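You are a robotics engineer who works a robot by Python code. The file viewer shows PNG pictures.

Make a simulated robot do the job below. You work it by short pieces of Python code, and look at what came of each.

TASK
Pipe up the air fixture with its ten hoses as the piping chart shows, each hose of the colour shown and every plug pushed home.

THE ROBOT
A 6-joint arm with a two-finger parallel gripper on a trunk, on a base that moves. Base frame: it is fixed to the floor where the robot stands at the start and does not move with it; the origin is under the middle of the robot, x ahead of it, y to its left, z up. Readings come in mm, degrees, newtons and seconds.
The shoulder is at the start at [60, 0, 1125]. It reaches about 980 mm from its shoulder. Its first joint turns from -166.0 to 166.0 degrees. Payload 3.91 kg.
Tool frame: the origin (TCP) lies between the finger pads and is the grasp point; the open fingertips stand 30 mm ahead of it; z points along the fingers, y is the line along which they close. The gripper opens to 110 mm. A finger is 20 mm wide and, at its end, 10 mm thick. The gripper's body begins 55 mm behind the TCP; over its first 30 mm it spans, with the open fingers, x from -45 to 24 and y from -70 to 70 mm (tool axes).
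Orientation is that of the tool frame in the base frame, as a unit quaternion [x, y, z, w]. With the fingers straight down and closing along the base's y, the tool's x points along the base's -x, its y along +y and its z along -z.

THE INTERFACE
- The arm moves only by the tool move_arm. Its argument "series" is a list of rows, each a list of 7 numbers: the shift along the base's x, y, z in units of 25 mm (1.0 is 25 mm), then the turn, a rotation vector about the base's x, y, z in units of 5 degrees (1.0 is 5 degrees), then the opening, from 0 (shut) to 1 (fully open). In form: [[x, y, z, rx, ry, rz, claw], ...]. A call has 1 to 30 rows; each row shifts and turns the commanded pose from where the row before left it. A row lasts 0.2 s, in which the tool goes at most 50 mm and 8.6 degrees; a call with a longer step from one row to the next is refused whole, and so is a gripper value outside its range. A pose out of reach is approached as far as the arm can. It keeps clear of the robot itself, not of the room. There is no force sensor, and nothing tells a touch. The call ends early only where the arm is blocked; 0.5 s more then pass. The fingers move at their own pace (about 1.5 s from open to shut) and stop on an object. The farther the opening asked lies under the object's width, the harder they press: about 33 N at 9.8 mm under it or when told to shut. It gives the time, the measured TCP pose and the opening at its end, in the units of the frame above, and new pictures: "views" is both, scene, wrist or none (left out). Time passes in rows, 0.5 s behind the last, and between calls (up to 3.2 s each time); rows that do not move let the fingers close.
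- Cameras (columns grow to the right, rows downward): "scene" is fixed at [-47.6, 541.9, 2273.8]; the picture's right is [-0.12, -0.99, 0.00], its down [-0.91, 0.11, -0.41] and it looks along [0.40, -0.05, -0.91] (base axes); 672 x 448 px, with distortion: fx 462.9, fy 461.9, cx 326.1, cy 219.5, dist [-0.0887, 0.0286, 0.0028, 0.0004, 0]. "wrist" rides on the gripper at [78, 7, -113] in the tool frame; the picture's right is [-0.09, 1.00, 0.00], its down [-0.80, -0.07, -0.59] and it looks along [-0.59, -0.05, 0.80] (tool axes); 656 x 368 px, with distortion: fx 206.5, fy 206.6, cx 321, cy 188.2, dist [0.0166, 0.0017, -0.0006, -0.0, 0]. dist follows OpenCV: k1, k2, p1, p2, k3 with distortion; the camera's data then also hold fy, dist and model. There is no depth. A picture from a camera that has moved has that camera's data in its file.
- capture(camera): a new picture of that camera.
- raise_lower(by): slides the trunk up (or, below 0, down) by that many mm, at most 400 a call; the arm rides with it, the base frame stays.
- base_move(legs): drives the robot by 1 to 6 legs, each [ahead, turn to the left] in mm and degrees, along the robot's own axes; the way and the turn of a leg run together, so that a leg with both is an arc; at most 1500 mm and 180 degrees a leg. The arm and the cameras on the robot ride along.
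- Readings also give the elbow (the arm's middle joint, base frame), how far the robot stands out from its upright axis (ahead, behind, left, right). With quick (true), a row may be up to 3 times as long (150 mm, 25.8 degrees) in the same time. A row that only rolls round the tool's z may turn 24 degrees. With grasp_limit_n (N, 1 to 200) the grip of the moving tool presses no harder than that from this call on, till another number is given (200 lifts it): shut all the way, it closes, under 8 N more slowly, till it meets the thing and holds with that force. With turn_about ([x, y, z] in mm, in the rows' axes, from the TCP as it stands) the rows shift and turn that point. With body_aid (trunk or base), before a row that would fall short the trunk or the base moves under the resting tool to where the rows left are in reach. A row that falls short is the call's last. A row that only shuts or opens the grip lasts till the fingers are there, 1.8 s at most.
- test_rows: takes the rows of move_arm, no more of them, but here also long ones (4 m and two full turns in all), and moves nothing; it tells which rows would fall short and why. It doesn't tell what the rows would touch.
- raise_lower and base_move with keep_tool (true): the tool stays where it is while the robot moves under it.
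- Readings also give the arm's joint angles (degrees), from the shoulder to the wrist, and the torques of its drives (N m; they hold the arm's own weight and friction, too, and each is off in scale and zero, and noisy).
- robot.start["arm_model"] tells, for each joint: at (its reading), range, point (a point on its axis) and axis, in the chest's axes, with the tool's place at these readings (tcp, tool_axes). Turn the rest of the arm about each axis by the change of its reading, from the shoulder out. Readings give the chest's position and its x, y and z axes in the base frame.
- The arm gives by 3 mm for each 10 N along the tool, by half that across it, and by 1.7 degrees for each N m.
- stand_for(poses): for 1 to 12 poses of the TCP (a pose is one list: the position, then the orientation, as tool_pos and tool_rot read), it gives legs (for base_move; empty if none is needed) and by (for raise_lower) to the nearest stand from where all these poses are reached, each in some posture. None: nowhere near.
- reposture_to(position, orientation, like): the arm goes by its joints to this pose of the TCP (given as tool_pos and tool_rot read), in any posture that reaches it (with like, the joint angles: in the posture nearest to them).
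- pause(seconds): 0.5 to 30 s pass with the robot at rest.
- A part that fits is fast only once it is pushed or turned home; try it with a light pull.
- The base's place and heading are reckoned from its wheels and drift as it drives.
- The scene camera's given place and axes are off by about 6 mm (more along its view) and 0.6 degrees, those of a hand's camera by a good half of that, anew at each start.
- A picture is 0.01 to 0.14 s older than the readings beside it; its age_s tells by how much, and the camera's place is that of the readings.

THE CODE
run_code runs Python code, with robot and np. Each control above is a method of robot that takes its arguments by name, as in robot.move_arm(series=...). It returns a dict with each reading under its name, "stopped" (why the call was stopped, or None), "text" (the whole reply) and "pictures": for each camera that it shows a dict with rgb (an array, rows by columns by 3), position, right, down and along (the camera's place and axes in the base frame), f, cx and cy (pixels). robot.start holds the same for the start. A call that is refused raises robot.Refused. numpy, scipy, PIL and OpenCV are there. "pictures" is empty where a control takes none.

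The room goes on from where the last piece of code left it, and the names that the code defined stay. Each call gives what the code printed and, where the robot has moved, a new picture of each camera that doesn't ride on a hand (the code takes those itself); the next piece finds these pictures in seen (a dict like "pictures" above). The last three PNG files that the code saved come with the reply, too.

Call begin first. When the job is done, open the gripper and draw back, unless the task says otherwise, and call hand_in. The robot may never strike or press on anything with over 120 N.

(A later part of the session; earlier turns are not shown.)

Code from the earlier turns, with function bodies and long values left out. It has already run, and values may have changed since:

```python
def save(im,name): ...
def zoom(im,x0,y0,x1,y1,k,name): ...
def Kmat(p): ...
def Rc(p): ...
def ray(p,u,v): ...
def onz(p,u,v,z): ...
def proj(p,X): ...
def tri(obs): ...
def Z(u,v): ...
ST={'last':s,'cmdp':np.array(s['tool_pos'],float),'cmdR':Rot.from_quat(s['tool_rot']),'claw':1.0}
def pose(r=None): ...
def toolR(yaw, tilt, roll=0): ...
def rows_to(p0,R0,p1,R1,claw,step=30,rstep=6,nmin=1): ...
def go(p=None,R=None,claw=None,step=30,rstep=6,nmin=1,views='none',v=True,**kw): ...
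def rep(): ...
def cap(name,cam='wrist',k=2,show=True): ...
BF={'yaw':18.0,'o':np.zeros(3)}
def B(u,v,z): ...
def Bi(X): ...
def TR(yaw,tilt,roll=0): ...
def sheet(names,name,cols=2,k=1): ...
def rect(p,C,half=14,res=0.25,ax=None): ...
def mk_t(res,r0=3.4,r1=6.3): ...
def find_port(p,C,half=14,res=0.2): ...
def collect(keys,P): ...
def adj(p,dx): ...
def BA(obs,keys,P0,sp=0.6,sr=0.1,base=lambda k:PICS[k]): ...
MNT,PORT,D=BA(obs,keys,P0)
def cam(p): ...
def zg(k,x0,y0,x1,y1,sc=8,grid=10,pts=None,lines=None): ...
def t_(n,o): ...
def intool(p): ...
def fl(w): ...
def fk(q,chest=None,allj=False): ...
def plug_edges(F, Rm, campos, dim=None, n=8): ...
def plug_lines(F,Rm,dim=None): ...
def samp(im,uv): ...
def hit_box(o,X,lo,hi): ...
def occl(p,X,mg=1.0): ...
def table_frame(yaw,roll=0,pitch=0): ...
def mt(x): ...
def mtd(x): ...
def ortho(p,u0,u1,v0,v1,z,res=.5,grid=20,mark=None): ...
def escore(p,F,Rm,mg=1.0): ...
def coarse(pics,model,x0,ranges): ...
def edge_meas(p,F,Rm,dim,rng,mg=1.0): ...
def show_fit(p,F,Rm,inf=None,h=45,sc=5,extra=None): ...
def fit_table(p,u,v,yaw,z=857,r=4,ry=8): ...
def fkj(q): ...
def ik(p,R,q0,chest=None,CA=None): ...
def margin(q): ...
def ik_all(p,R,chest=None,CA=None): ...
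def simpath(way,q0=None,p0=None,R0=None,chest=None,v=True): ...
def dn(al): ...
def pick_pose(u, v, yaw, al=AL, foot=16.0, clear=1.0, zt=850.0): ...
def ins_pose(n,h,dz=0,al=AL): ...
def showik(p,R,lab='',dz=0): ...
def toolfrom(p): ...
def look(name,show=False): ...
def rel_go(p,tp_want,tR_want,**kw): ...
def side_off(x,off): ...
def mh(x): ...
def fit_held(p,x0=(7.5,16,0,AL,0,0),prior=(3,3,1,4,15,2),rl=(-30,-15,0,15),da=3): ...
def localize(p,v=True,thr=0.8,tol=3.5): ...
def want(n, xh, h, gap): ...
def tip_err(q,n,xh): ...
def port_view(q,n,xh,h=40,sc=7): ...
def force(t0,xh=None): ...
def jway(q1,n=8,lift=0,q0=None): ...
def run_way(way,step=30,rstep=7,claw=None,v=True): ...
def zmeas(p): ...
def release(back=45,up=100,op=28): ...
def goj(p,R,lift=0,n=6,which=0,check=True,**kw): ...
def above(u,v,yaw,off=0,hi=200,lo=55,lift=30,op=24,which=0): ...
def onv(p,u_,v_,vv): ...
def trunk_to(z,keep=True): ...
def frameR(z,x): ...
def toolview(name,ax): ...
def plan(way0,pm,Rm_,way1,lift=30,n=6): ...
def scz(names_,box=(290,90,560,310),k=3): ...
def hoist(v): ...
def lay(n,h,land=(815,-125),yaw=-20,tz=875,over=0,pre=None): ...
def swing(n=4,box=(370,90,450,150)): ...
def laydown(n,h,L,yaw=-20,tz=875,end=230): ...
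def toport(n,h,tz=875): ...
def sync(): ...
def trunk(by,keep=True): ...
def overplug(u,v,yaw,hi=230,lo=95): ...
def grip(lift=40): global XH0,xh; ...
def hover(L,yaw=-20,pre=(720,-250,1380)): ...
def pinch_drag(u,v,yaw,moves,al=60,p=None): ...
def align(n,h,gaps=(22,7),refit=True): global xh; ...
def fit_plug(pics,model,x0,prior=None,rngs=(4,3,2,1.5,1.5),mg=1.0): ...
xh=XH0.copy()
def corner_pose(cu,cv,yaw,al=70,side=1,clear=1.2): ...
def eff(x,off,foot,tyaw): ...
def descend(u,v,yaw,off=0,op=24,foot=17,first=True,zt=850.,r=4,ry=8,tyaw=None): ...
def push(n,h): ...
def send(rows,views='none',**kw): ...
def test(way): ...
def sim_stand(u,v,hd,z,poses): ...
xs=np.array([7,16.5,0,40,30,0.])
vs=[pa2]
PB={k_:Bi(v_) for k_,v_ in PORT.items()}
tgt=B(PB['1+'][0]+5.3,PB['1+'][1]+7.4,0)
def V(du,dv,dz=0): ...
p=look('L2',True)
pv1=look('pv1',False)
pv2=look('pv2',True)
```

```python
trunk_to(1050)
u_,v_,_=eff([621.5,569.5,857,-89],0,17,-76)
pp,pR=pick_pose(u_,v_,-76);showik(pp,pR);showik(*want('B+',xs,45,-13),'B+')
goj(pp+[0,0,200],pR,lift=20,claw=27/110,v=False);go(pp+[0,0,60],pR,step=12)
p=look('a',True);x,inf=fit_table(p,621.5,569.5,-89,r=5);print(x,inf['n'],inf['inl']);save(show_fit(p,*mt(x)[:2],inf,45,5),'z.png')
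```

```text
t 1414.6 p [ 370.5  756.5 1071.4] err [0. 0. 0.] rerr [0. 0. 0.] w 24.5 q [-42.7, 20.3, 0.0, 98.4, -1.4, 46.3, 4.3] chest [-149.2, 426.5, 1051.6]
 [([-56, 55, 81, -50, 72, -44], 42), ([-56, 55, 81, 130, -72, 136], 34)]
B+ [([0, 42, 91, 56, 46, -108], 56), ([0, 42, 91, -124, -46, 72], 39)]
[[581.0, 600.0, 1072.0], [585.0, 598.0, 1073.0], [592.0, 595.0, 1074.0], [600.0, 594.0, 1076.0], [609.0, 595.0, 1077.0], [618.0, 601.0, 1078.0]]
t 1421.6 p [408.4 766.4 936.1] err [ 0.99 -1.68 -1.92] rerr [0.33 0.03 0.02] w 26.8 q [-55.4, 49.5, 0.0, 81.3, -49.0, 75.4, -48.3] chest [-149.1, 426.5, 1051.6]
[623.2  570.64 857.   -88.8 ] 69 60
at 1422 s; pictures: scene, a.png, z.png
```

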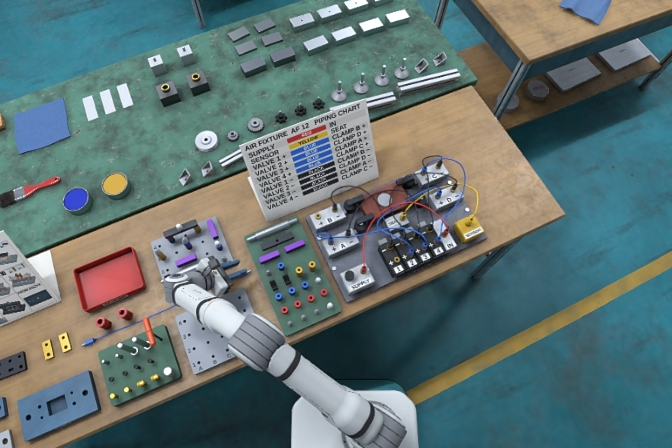

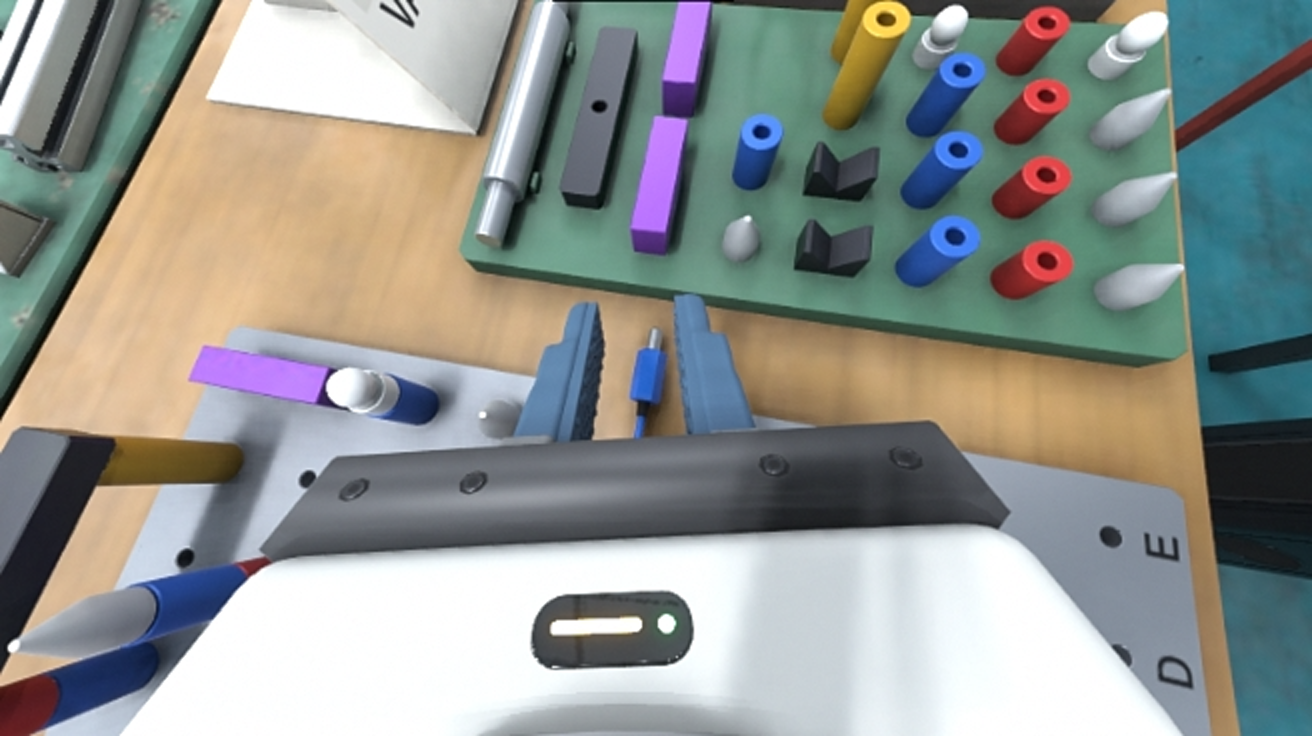

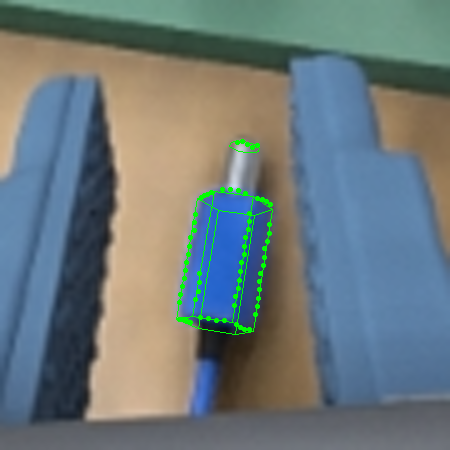

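```python
T=intool(p)
for px in ((333,458),(262,552),(932,421),(1008,513),(272,562),(1000,528),(120,735),(1178,735)):
    o,d=ray(T,px[0]/2,px[1]/2);print(px,(o+d*(24-o[0])/d[0]).round(1),(o+d*(-55-o[2])/d[2]).round(1))
for y in (-56,56,-62,62):
    print(y,Bi(pp+pR.apply([-24,y,-55])).round(),Bi(pp+pR.apply([-24,y,-103])).round(),Bi(pp+pR.apply([24,y,-55])).round())
```

```text
(333, 458) [ 24.  -53.2 -58.8] [ 20.2 -57.6 -55. ]
(262, 552) [ 24.  -52.3 -77.1] [ -9.8 -91.2 -55. ]
(932, 421) [ 24.   53.3 -59. ] [ 20.   56.7 -55. ]
(1008, 513) [ 24.   53.1 -77.1] [ -9.7  82.1 -55. ]
(272, 562) [ 24.  -49.5 -78.8] [-14.2 -91.6 -55. ]
(1000, 528) [ 24.   50.6 -79.3] [-15.5  82.7 -55. ]
(120, 735) [ 24.  -51.5 -97.4] [-133.5 -230.7  -55. ]
(1178, 735) [ 24.   51.4 -99.7] [-174.3  215.6  -55. ]
-56 [658. 670. 895.] [649. 706. 926.] [666. 640. 932.]
56 [549. 643. 895.] [540. 679. 926.] [557. 613. 932.]
-62 [664. 672. 895.] [655. 707. 926.] [671. 642. 932.]
62 [544. 642. 895.] [535. 677. 926.] [551. 612. 932.]
at 1422 s; pictures: none, as the robot has not moved
```

```python
x,f=descend(623,570.6,-88.8,op=27,tyaw=-76,r=4)
```

```text
fit [623.22 570.64 857.   -88.72] 69 59
fit [622.75 571.65 857.   -89.26] 77 72
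fit [624.08 572.2  857.   -89.22] 75 66
left to go [-0.17  0.38 -3.96]
touch F [-0.61 -0.22  6.55] over bench 0.7
at 1425 s; pictures: scene, z.png
```

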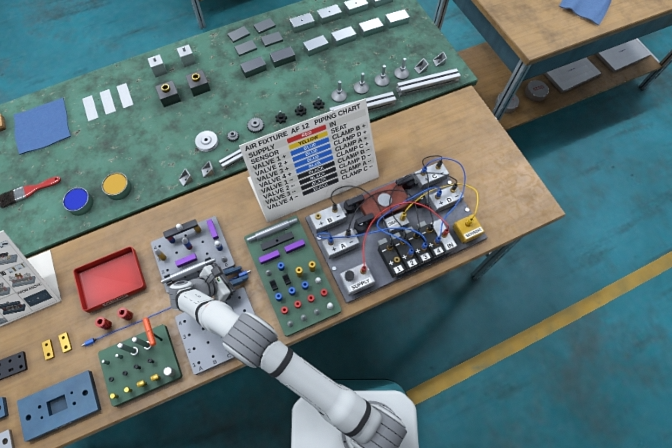

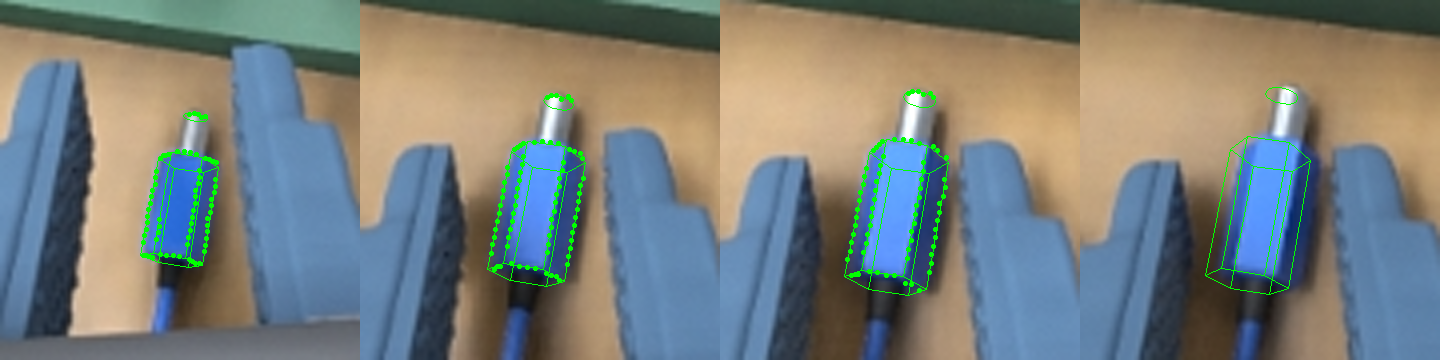

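```python
grip();sync();print(xh)
way=[(B(590,600,990),TR(100,-50)),(B(585,560,1060),TR(95,-45)),(B(590,500,1080),TR(90,-30))]
ok,q=simpath(way);assert ok
run_way(way[:2],step=6,rstep=2,v=False);cap('sc1','scene',show=False)
run_way(way[2:],step=5,rstep=2,v=False);cap('sc2','scene',show=False);scz(['sc1','sc2'],(60,210,290,380),3)
```

```text
width 14.4
held [ 7.14 16.61 -0.08 40.21 31.73 -0.73] 52 45 sd [0.24 0.14 0.14 0.27 1.27 0.45] tip [14.39  0.09 47.99]
[ 7.14 16.61 -0.08 40.21 31.73 -0.73]
  q [-57  43   0  84 -46  81 -48] margin 34 err 0.0 jump 2 min|q6| 76
  q [-52  35   0  84 -41  84 -54] margin 31 err 0.0 jump 2 min|q6| 81
  q [-42  29   0  86 -29  77 -62] margin 34 err 0.0 jump 4 min|q6| 77
at 1436 s; pictures: scene, z2.png, z.png
```

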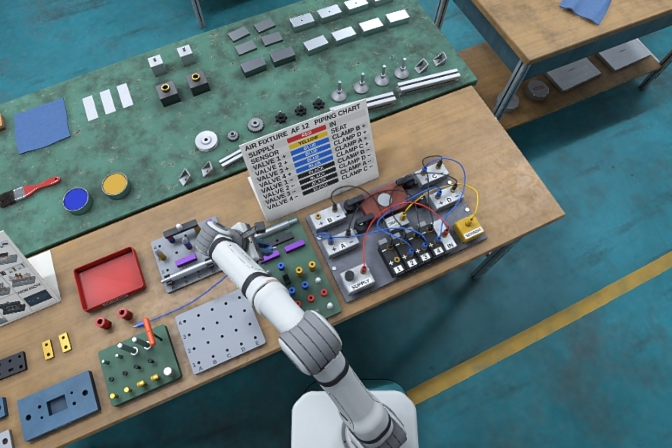

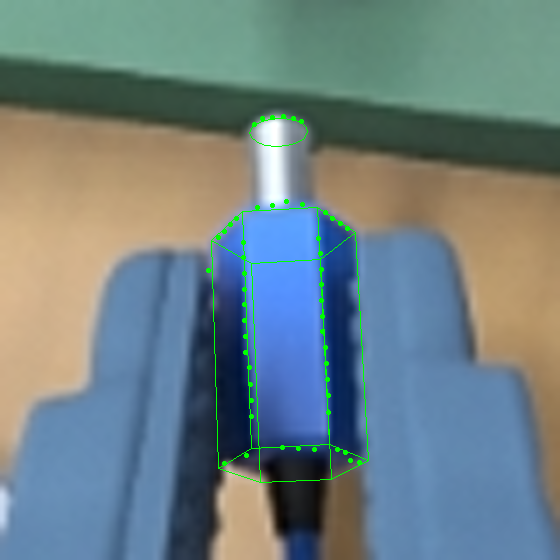

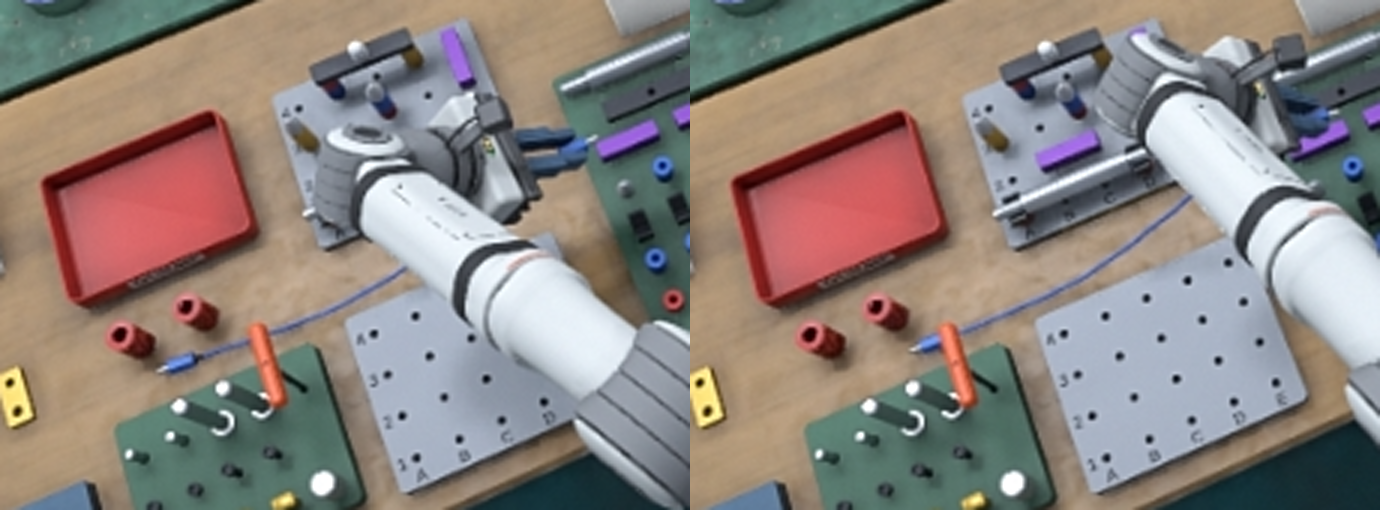

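```python
n='B+';h=45
pw,Rw=want(n,xh,h,55);print(Bi(pw))
way=[(B(610,450,1070),TR(80,0)),(B(655,370,1055),TR(62,28)),(pw+V(8,25,30),Rw),(pw,Rw)]
ok,q=simpath(way);test(way+[want(n,xh,h,-22)]);assert ok
run_way(way[:2],step=6,rstep=3,v=False);cap('sc1','scene',show=False);look('a',True)
scz(['sc1'],(120,190,360,360),5)
```

```text
[ 673.62  277.37 1014.39]
  q [-27  27   0  86   0  66 -77] margin 40 err 0.0 jump 5 min|q6| 66
  q [-11  31   0  86  32  59 -91] margin 50 err 0.0 jump 4 min|q6| 59
  q [ -3  34   0  88  49  51 -96] margin 57 err 0.0 jump 4 min|q6| 51
  q [   0   36    0   89   51   51 -101] margin 58 err 0.0 jump 3 min|q6| 51
every row is in reach
at 1442 s; pictures: scene, a.png, z.png
```

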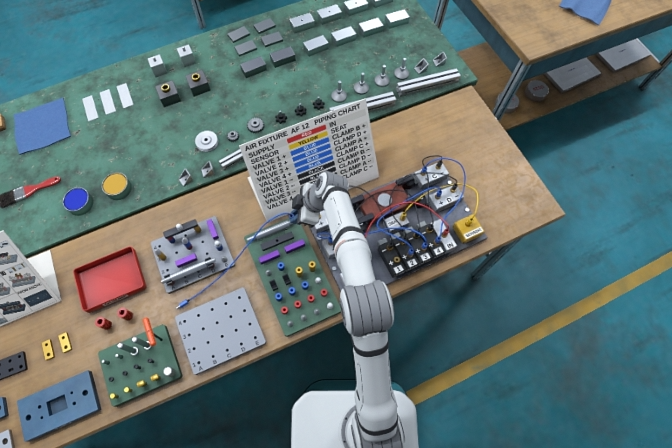

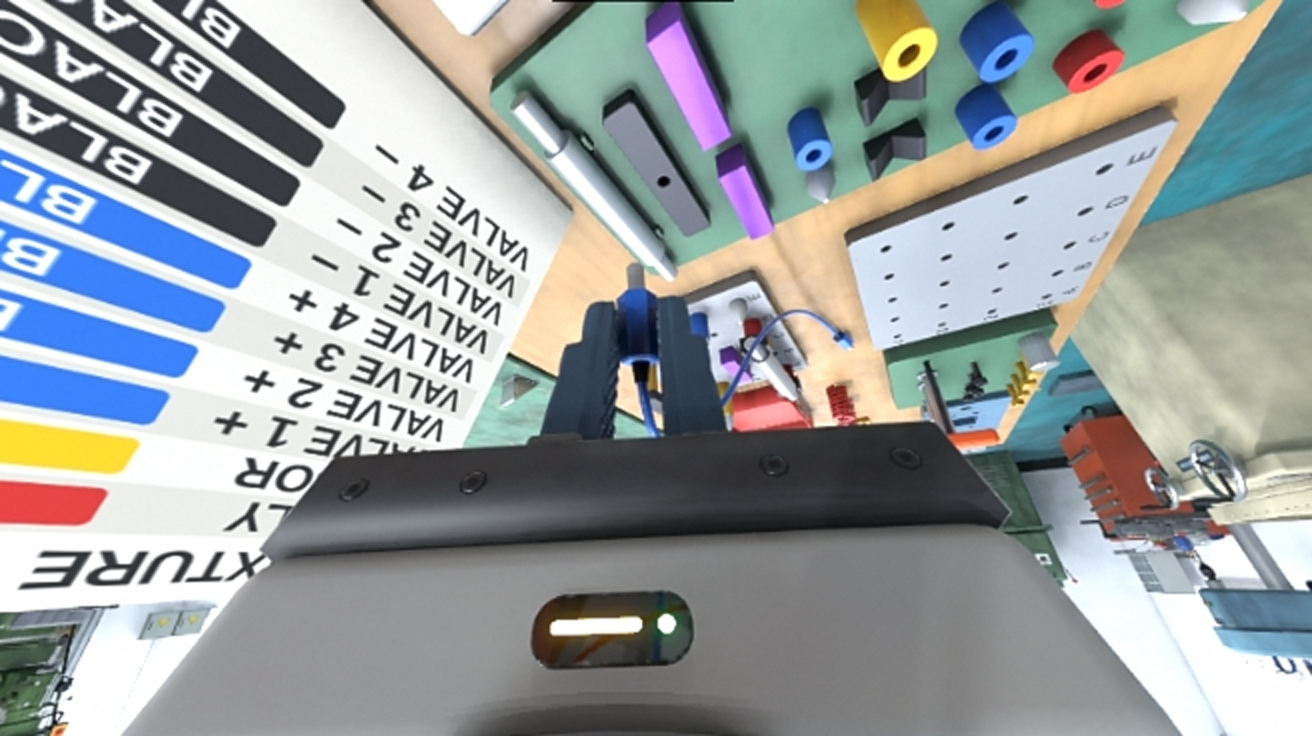

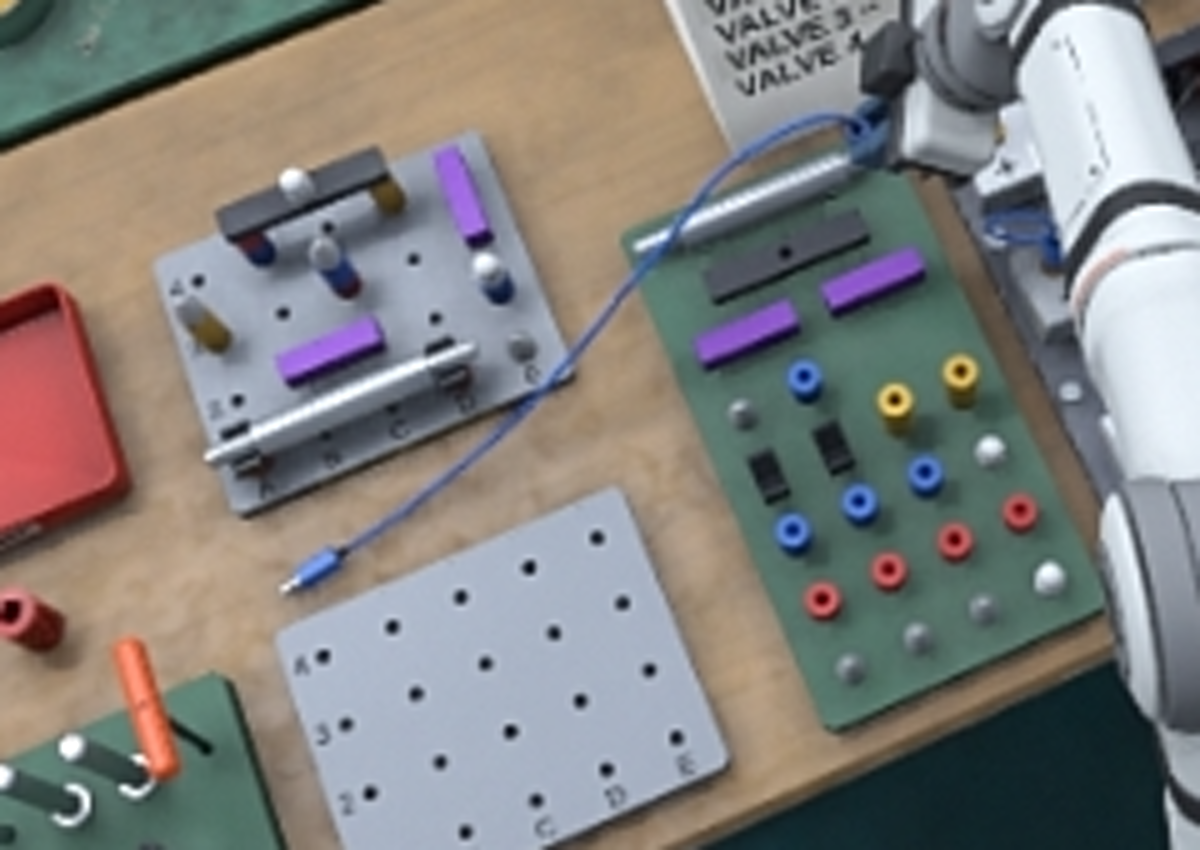

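```python
run_way(way[2:],step=6,rstep=3);cap('sc1','scene',show=False);look('a',True)
scz(['sc1'],(120,190,360,360),5)
```

```text
t 1446.7 p [ 559.1  478.7 1014.8] err [-0.93  1.19  0.41] rerr [-0.5  -0.15  0.51] w 14.4 q [-0.6, 36.1, 0.0, 88.8, 50.4, 50.7, -101.0] chest [-147.9, 427.8, 1050.5]
at 1447 s; pictures: scene, a.png, z.png
```

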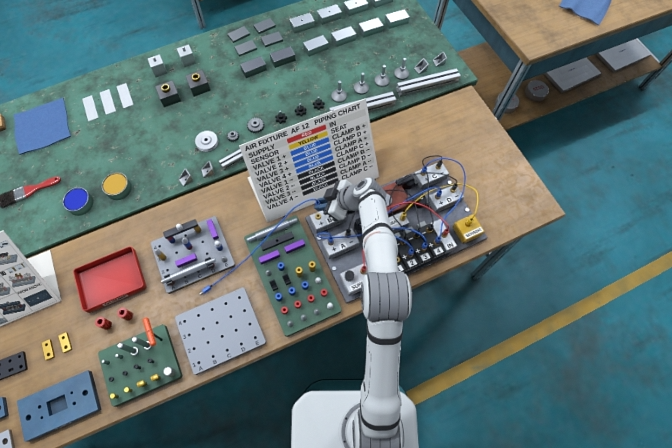

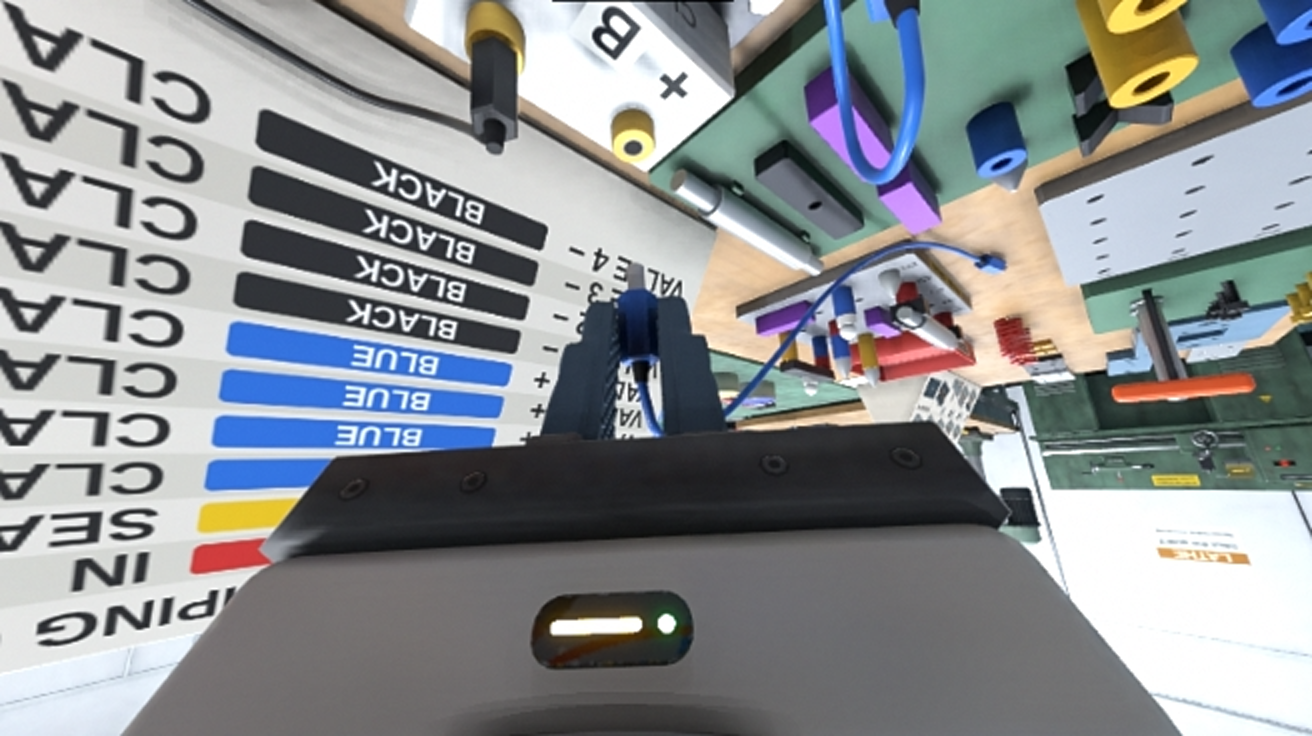

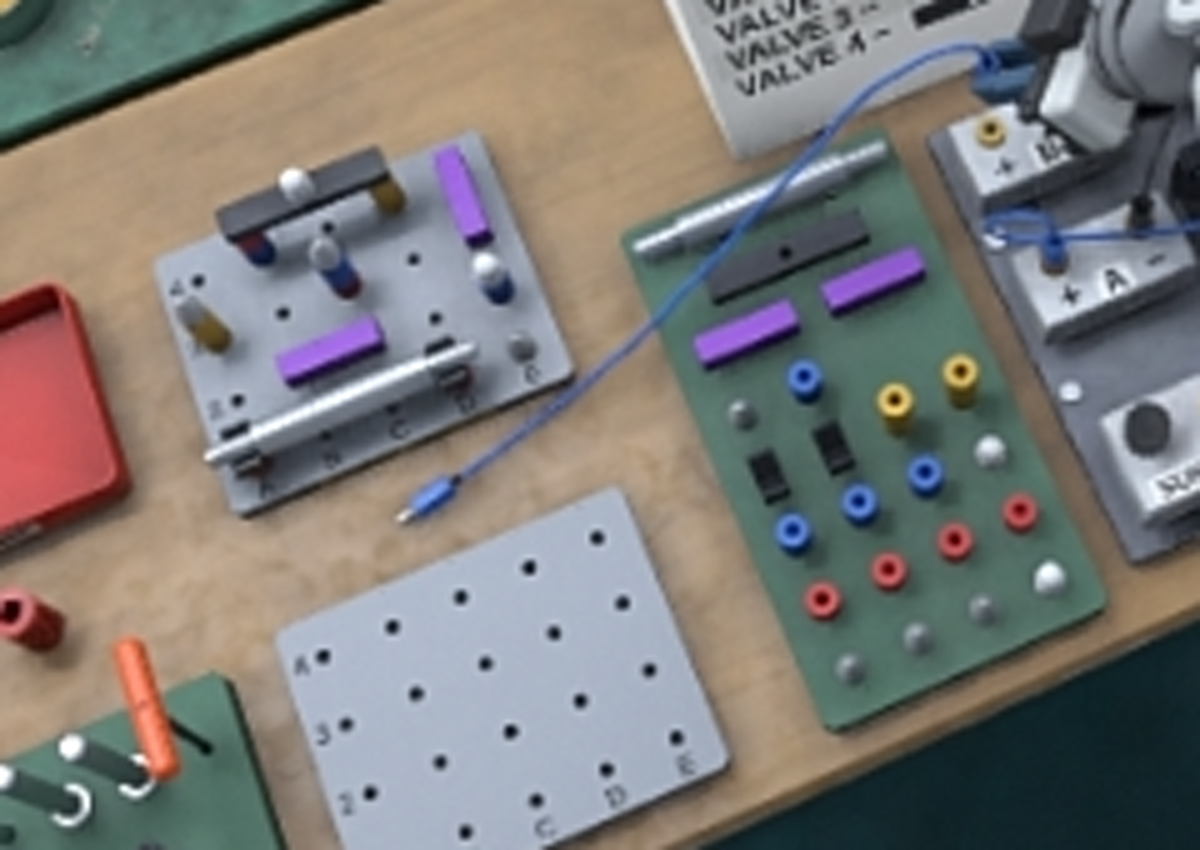

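```python
e=align(n,h);print(e);look('a',True)
```

```text
width 14.4
held [ 7.03 16.82 -0.22 40.1  31.25  0.01] 47 40 tip [14.42 -0.22 48.25]
tip change [ 0.03 -0.31  0.25]
gap 22 tip [-0.48  0.11 21.44] ['B+']
gap 7 tip [0.27 0.56 6.71] ['B+']
again tip [-0.68 -0.99  6.87] ['B+']
again tip [1.12 0.04 5.39] ['B+']
[1.12 0.04 5.39]
at 1450 s; pictures: scene, z1.png, a.png
```

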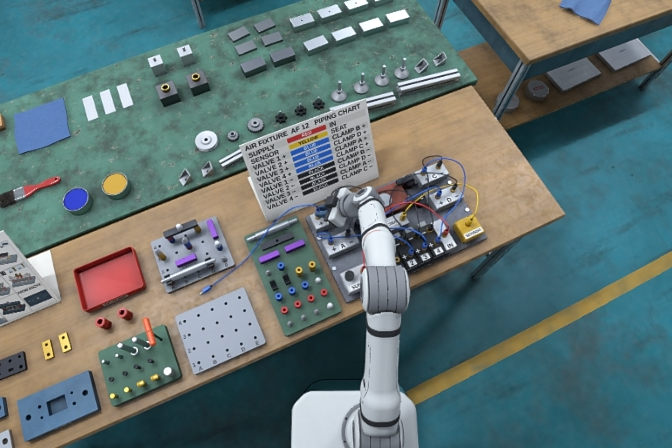

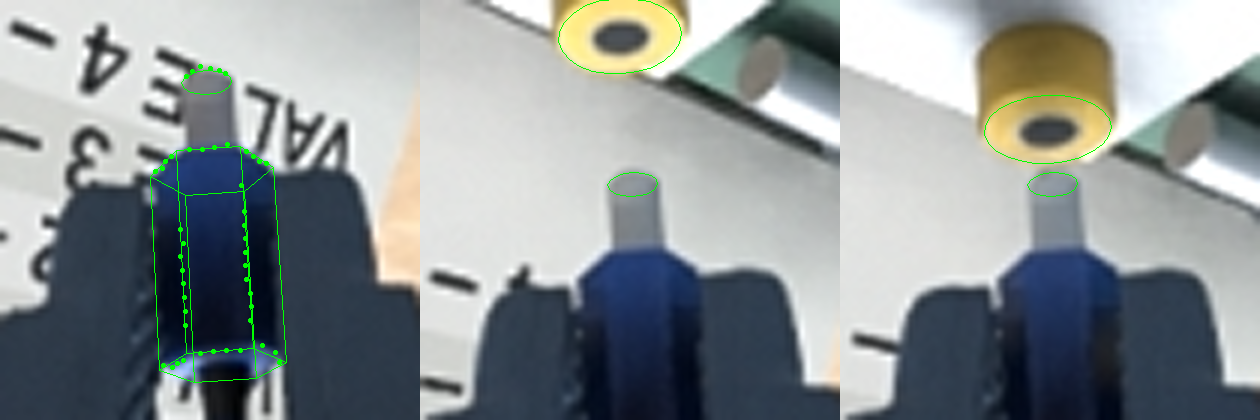

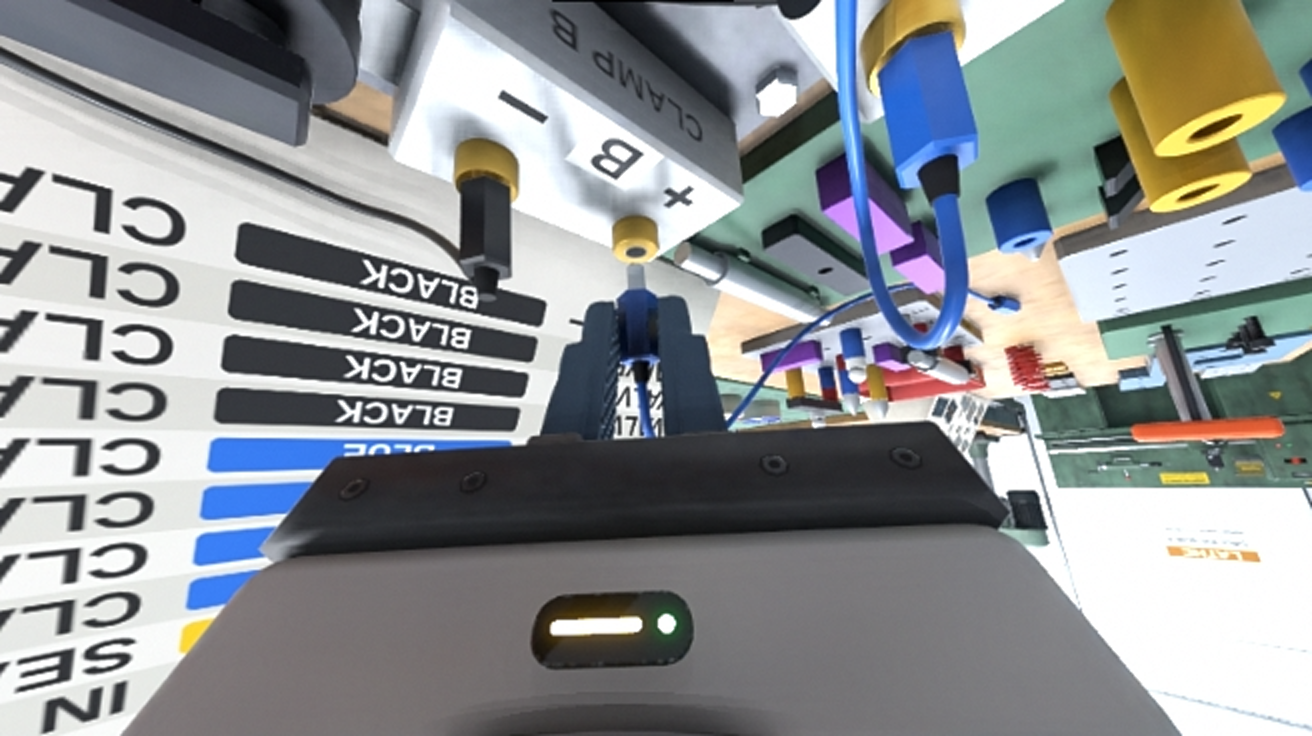

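```python
ok=push(n,h);print(ok)
if ok:
    release(back=45,up=120,op=25)
    look('a',True)
```

```text
cmd -4.5 tip [ 0.22  0.55 -3.84] F [1.65 1.68 1.86] w 14.4 0
cmd -20.5 tip [  0.11   1.64 -13.96] F [ 1.89  4.17 14.  ] w 14.4 0
cmd -10.8 tip [  0.48   1.07 -14.45] F [ 0.54  0.74 -2.88] w 14.4 0
cmd -9.3 tip [ -0.06   1.64 -14.22] F [ 1.6   2.62 -7.9 ] w 14.4 0
cmd -17.3 tip [  0.85   1.53 -13.36] F [-0.5   3.14  5.43] w 14.4 0
LATCHED
True
at 1460 s; pictures: scene, z2.png, r1.png, a.png
```

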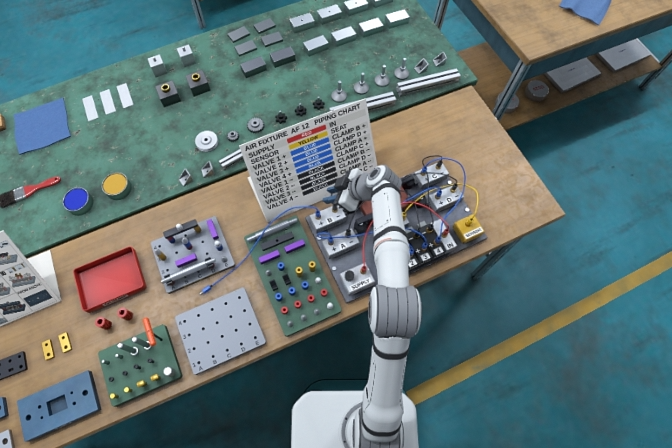

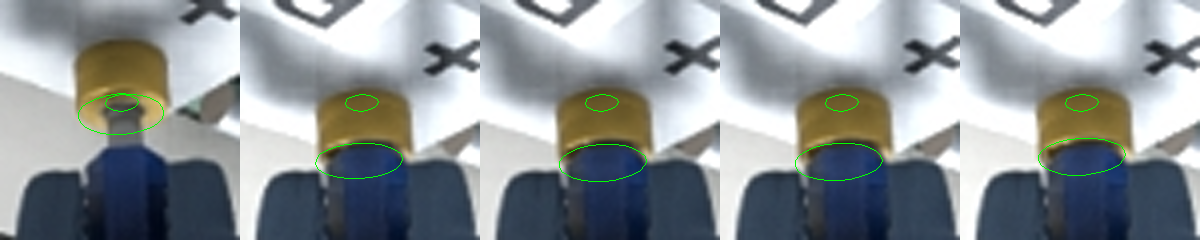

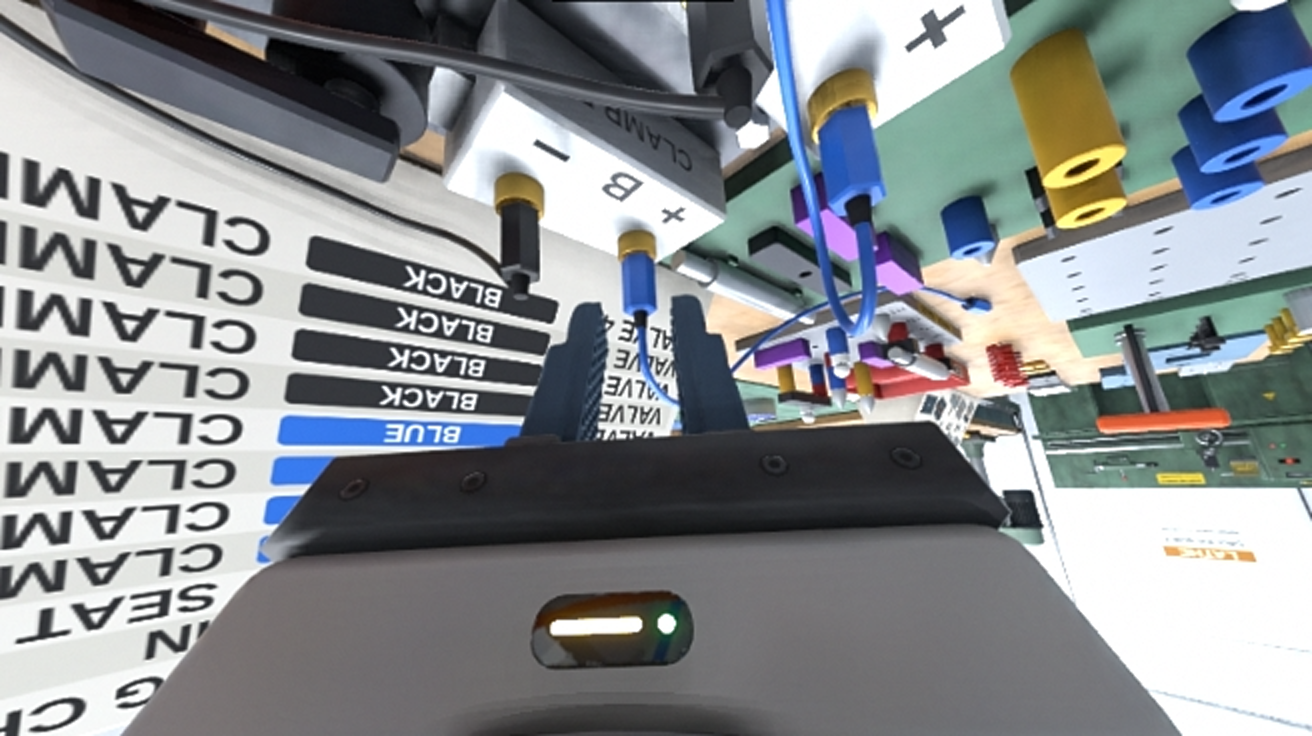

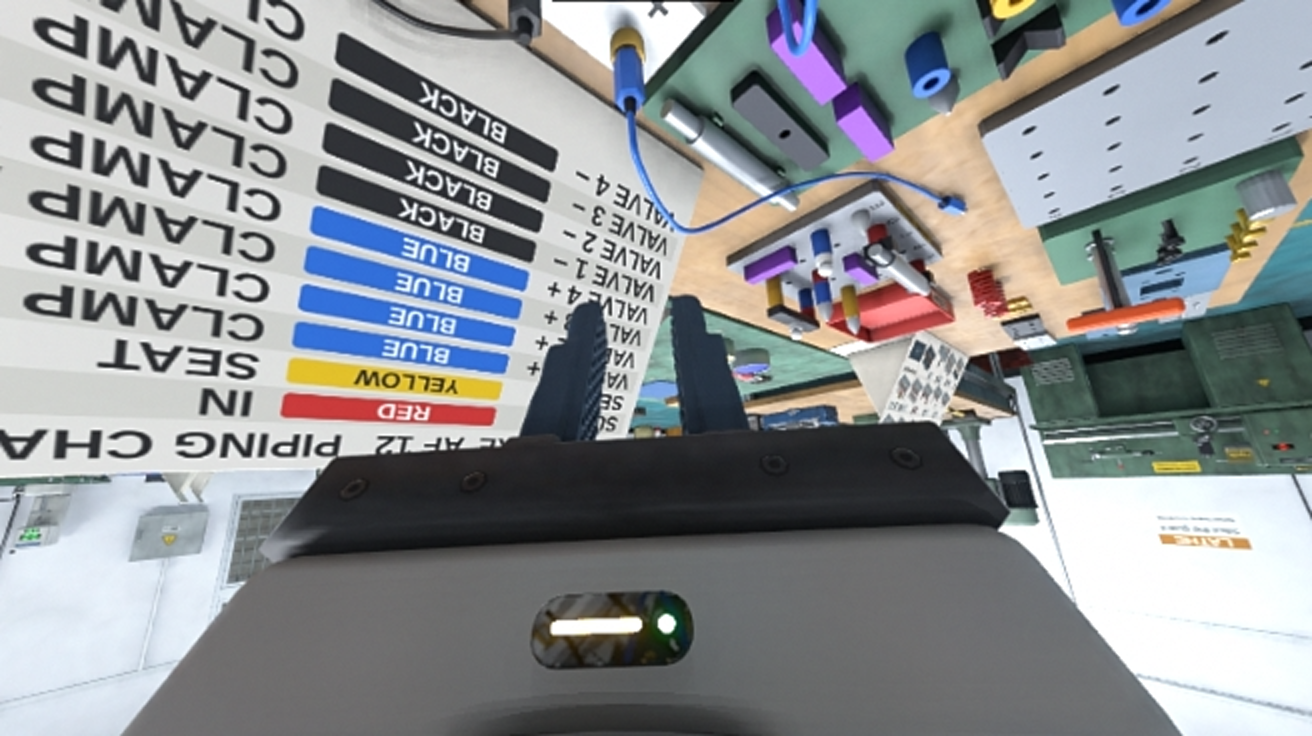

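```python
S=seen['scene'];print(Bi(onz(S,202,292.5,857)))
pp,pR=pick_pose(612,712,97);showik(pp,pR)
goj(pp+[0,0,220],pR,lift=40,claw=27/110,v=False);go(pp+[0,0,130],pR,step=12)
p=look('a',True);save(ortho(p,560,700,620,780,857,.25,grid=20),'z.png')
```

```text
[623.19 723.46 857.  ]
 [([-34, 52, 88, 63, 59, 49], 55), ([-34, 52, 88, -117, -59, -131], 40)]
[[666.0, 329.0, 1120.0], [672.0, 401.0, 1133.0], [670.0, 473.0, 1137.0], [660.0, 545.0, 1133.0], [642.0, 614.0, 1120.0], [616.0, 681.0, 1098.0]]
t 1467.5 p [ 383.   844.  1007.7] err [ 1.78  0.57 -0.32] rerr [ 0.41 -0.29  0.09] w 26.4 q [-34.0, 40.4, 0.0, 86.7, 57.5, 65.3, 60.8] chest [-149.3, 426.6, 1051.4]
at 1468 s; pictures: scene, a.png, z.png
```

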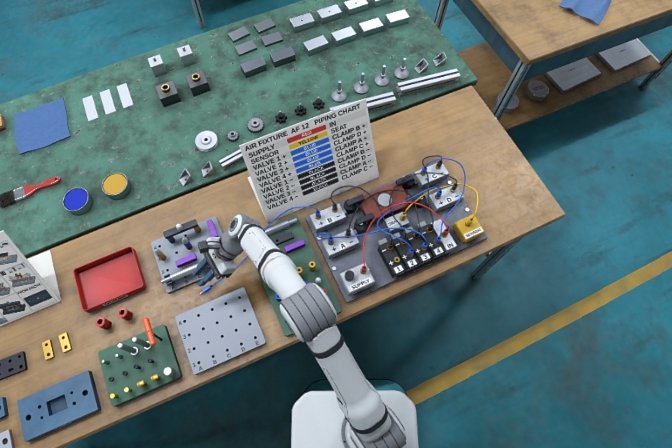

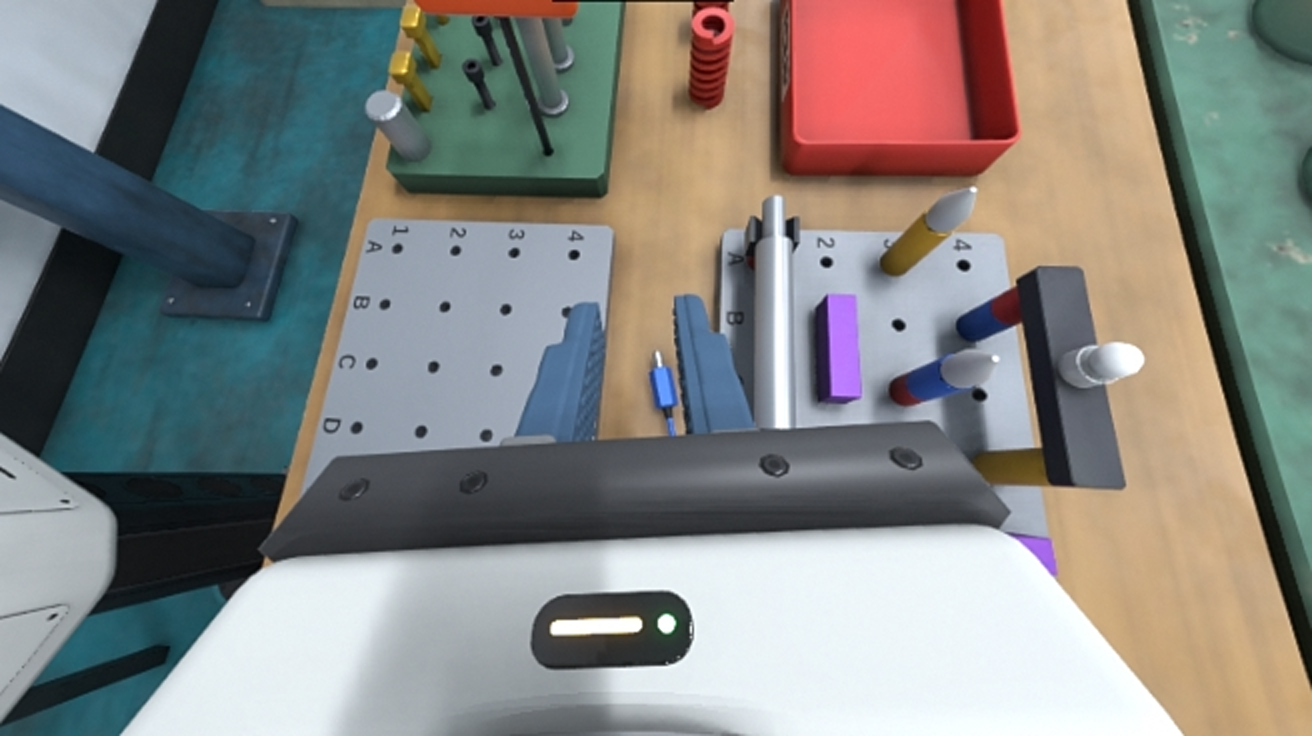

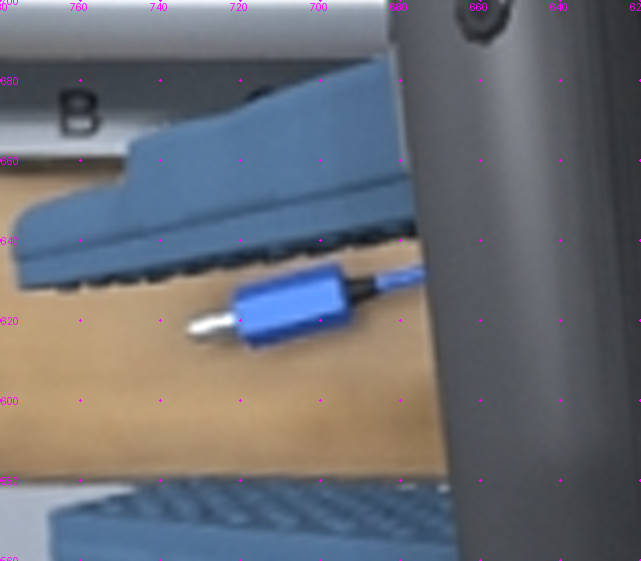

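```python
x,inf=fit_table(p,620.5,720,103,r=4);print(x,inf['n'],inf['inl'])
u_,v_,_=eff(x,0,13,97)
pp,pR=pick_pose(u_,v_,97,al=72,foot=13,clear=0);showik(pp,pR)
for y in (-56,56): print(y,Bi(pp+pR.apply([-24,y,-55])).round(),Bi(pp+pR.apply([24,y,-55])).round())
print(Bi(pp+pR.apply([-45,0,-55])).round())
ok,q=simpath([(pp+[0,0,110],pR),(pp,pR)]);assert ok
go(pp+[0,0,110],pR,claw=25/110,step=12,v=False);go(pp+[0,0,40],pR,step=10,v=False)
p=look('a',True);x,inf=fit_table(p,x[0],x[1],x[3],r=3);print(x,inf['n'],inf['inl']);save(show_fit(p,*mt(x)[:2],inf,45,5),'z.png')
```

```text
[620.5  718.84 857.   104.35] 74 66
 [([-45, 49, 81, 24, 48, 88], 65), ([-45, 49, 81, -156, -48, -92], 7)]
-56 [573. 661. 926.] [567. 706. 941.]
56 [684. 675. 926.] [678. 720. 941.]
[631. 648. 920.]
  q [-45  41   0  78  21  59  93] margin 51 err 0.0 jump 5 min|q6| 58
  q [-45  49   0  81  24  48  88] margin 58 err 0.0 jump 2 min|q6| 48
[619.19 720.6  857.   103.83] 78 66
at 1471 s; pictures: scene, a.png, z.png
```

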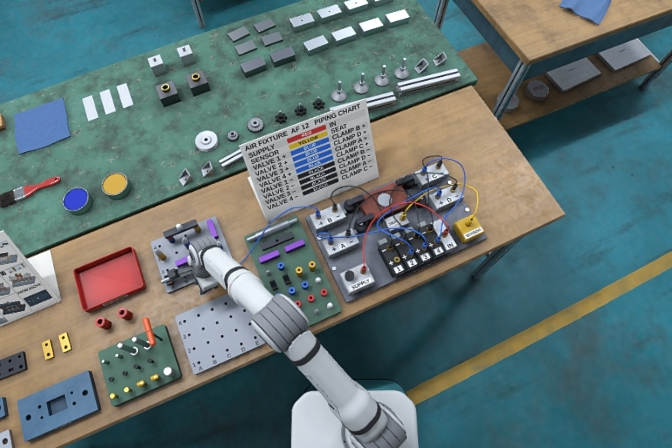

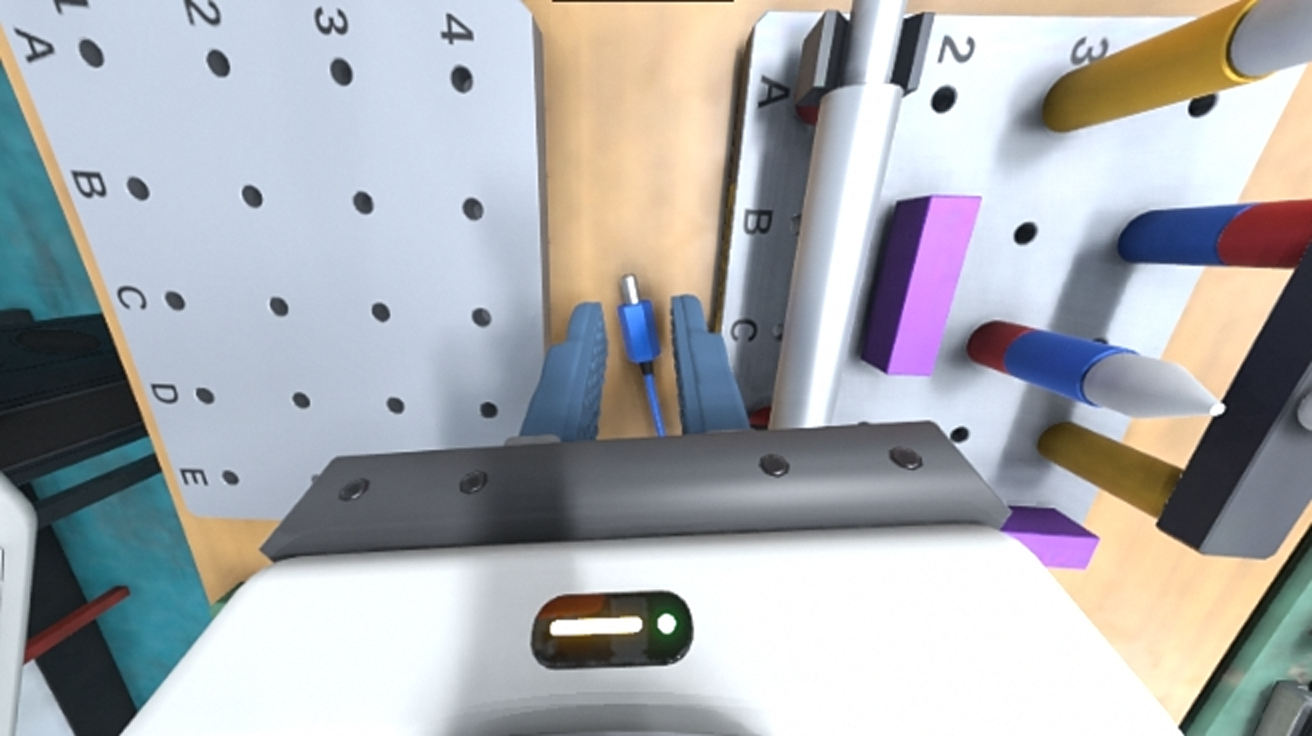

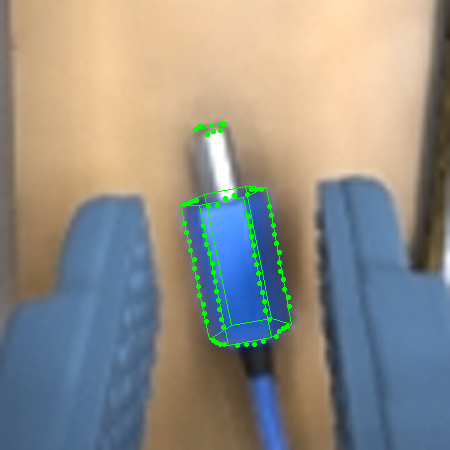

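```python
u_,v_,_=eff(x,0,13,97)
pp,pR=pick_pose(u_,v_,97,al=72,foot=13,clear=0)
rel_go(p,pp+[0,0,12],pR,step=8,v=False);p=look('d');t0=np.array(ST['last']['joint torques'])
rel_go(p,pp+[0,0,1.5],pR,step=3,v=False);p=look('d1');print('F',force(t0),'over',zmeas(p)-pp[2])
go(claw=9/110,v=False);print('w',ST['last']['width']);a=look('pd1')
go(ST['cmdp']+[0,0,4],step=3,v=False)
p2_,R2_=pick_pose(609.5,702,87,al=72,foot=13,clear=0)
d=p2_-pp;go(ST['cmdp']+d,(R2_*pR.inv())*ST['cmdR'],step=3,rstep=2,v=False)
go(ST['cmdp']+[0,0,-4],step=2,v=False);b=look('pd2');print('F',force(t0),Bi(toolfrom(b)[0]-R2_.apply([10.6,0,-29.4])))
go(claw=23/110,v=False);go(ST['cmdp']+[0,0,60],step=8,v=False);c=look('pd3',True)
save(np.hstack([zg(k,240,60,420,230,3,0) for k in(a,b,c)]),'z1.png')
x,inf=fit_table(c,609.5,702,90,r=5,ry=12);print(x,inf['n'],inf['inl']);save(show_fit(c,*mt(x)[:2],inf,45,5),'z.png')
```

```text
F [-0.03  0.01 -0.17] over 1.9241985231457193
w 14.8
F [-0.35  0.25  1.69] [608.24 690.11 852.78]
[605.78 708.15 857.   103.54] 74 65
at 1481 s; pictures: scene, pd3.png, z1.png, z.png
```

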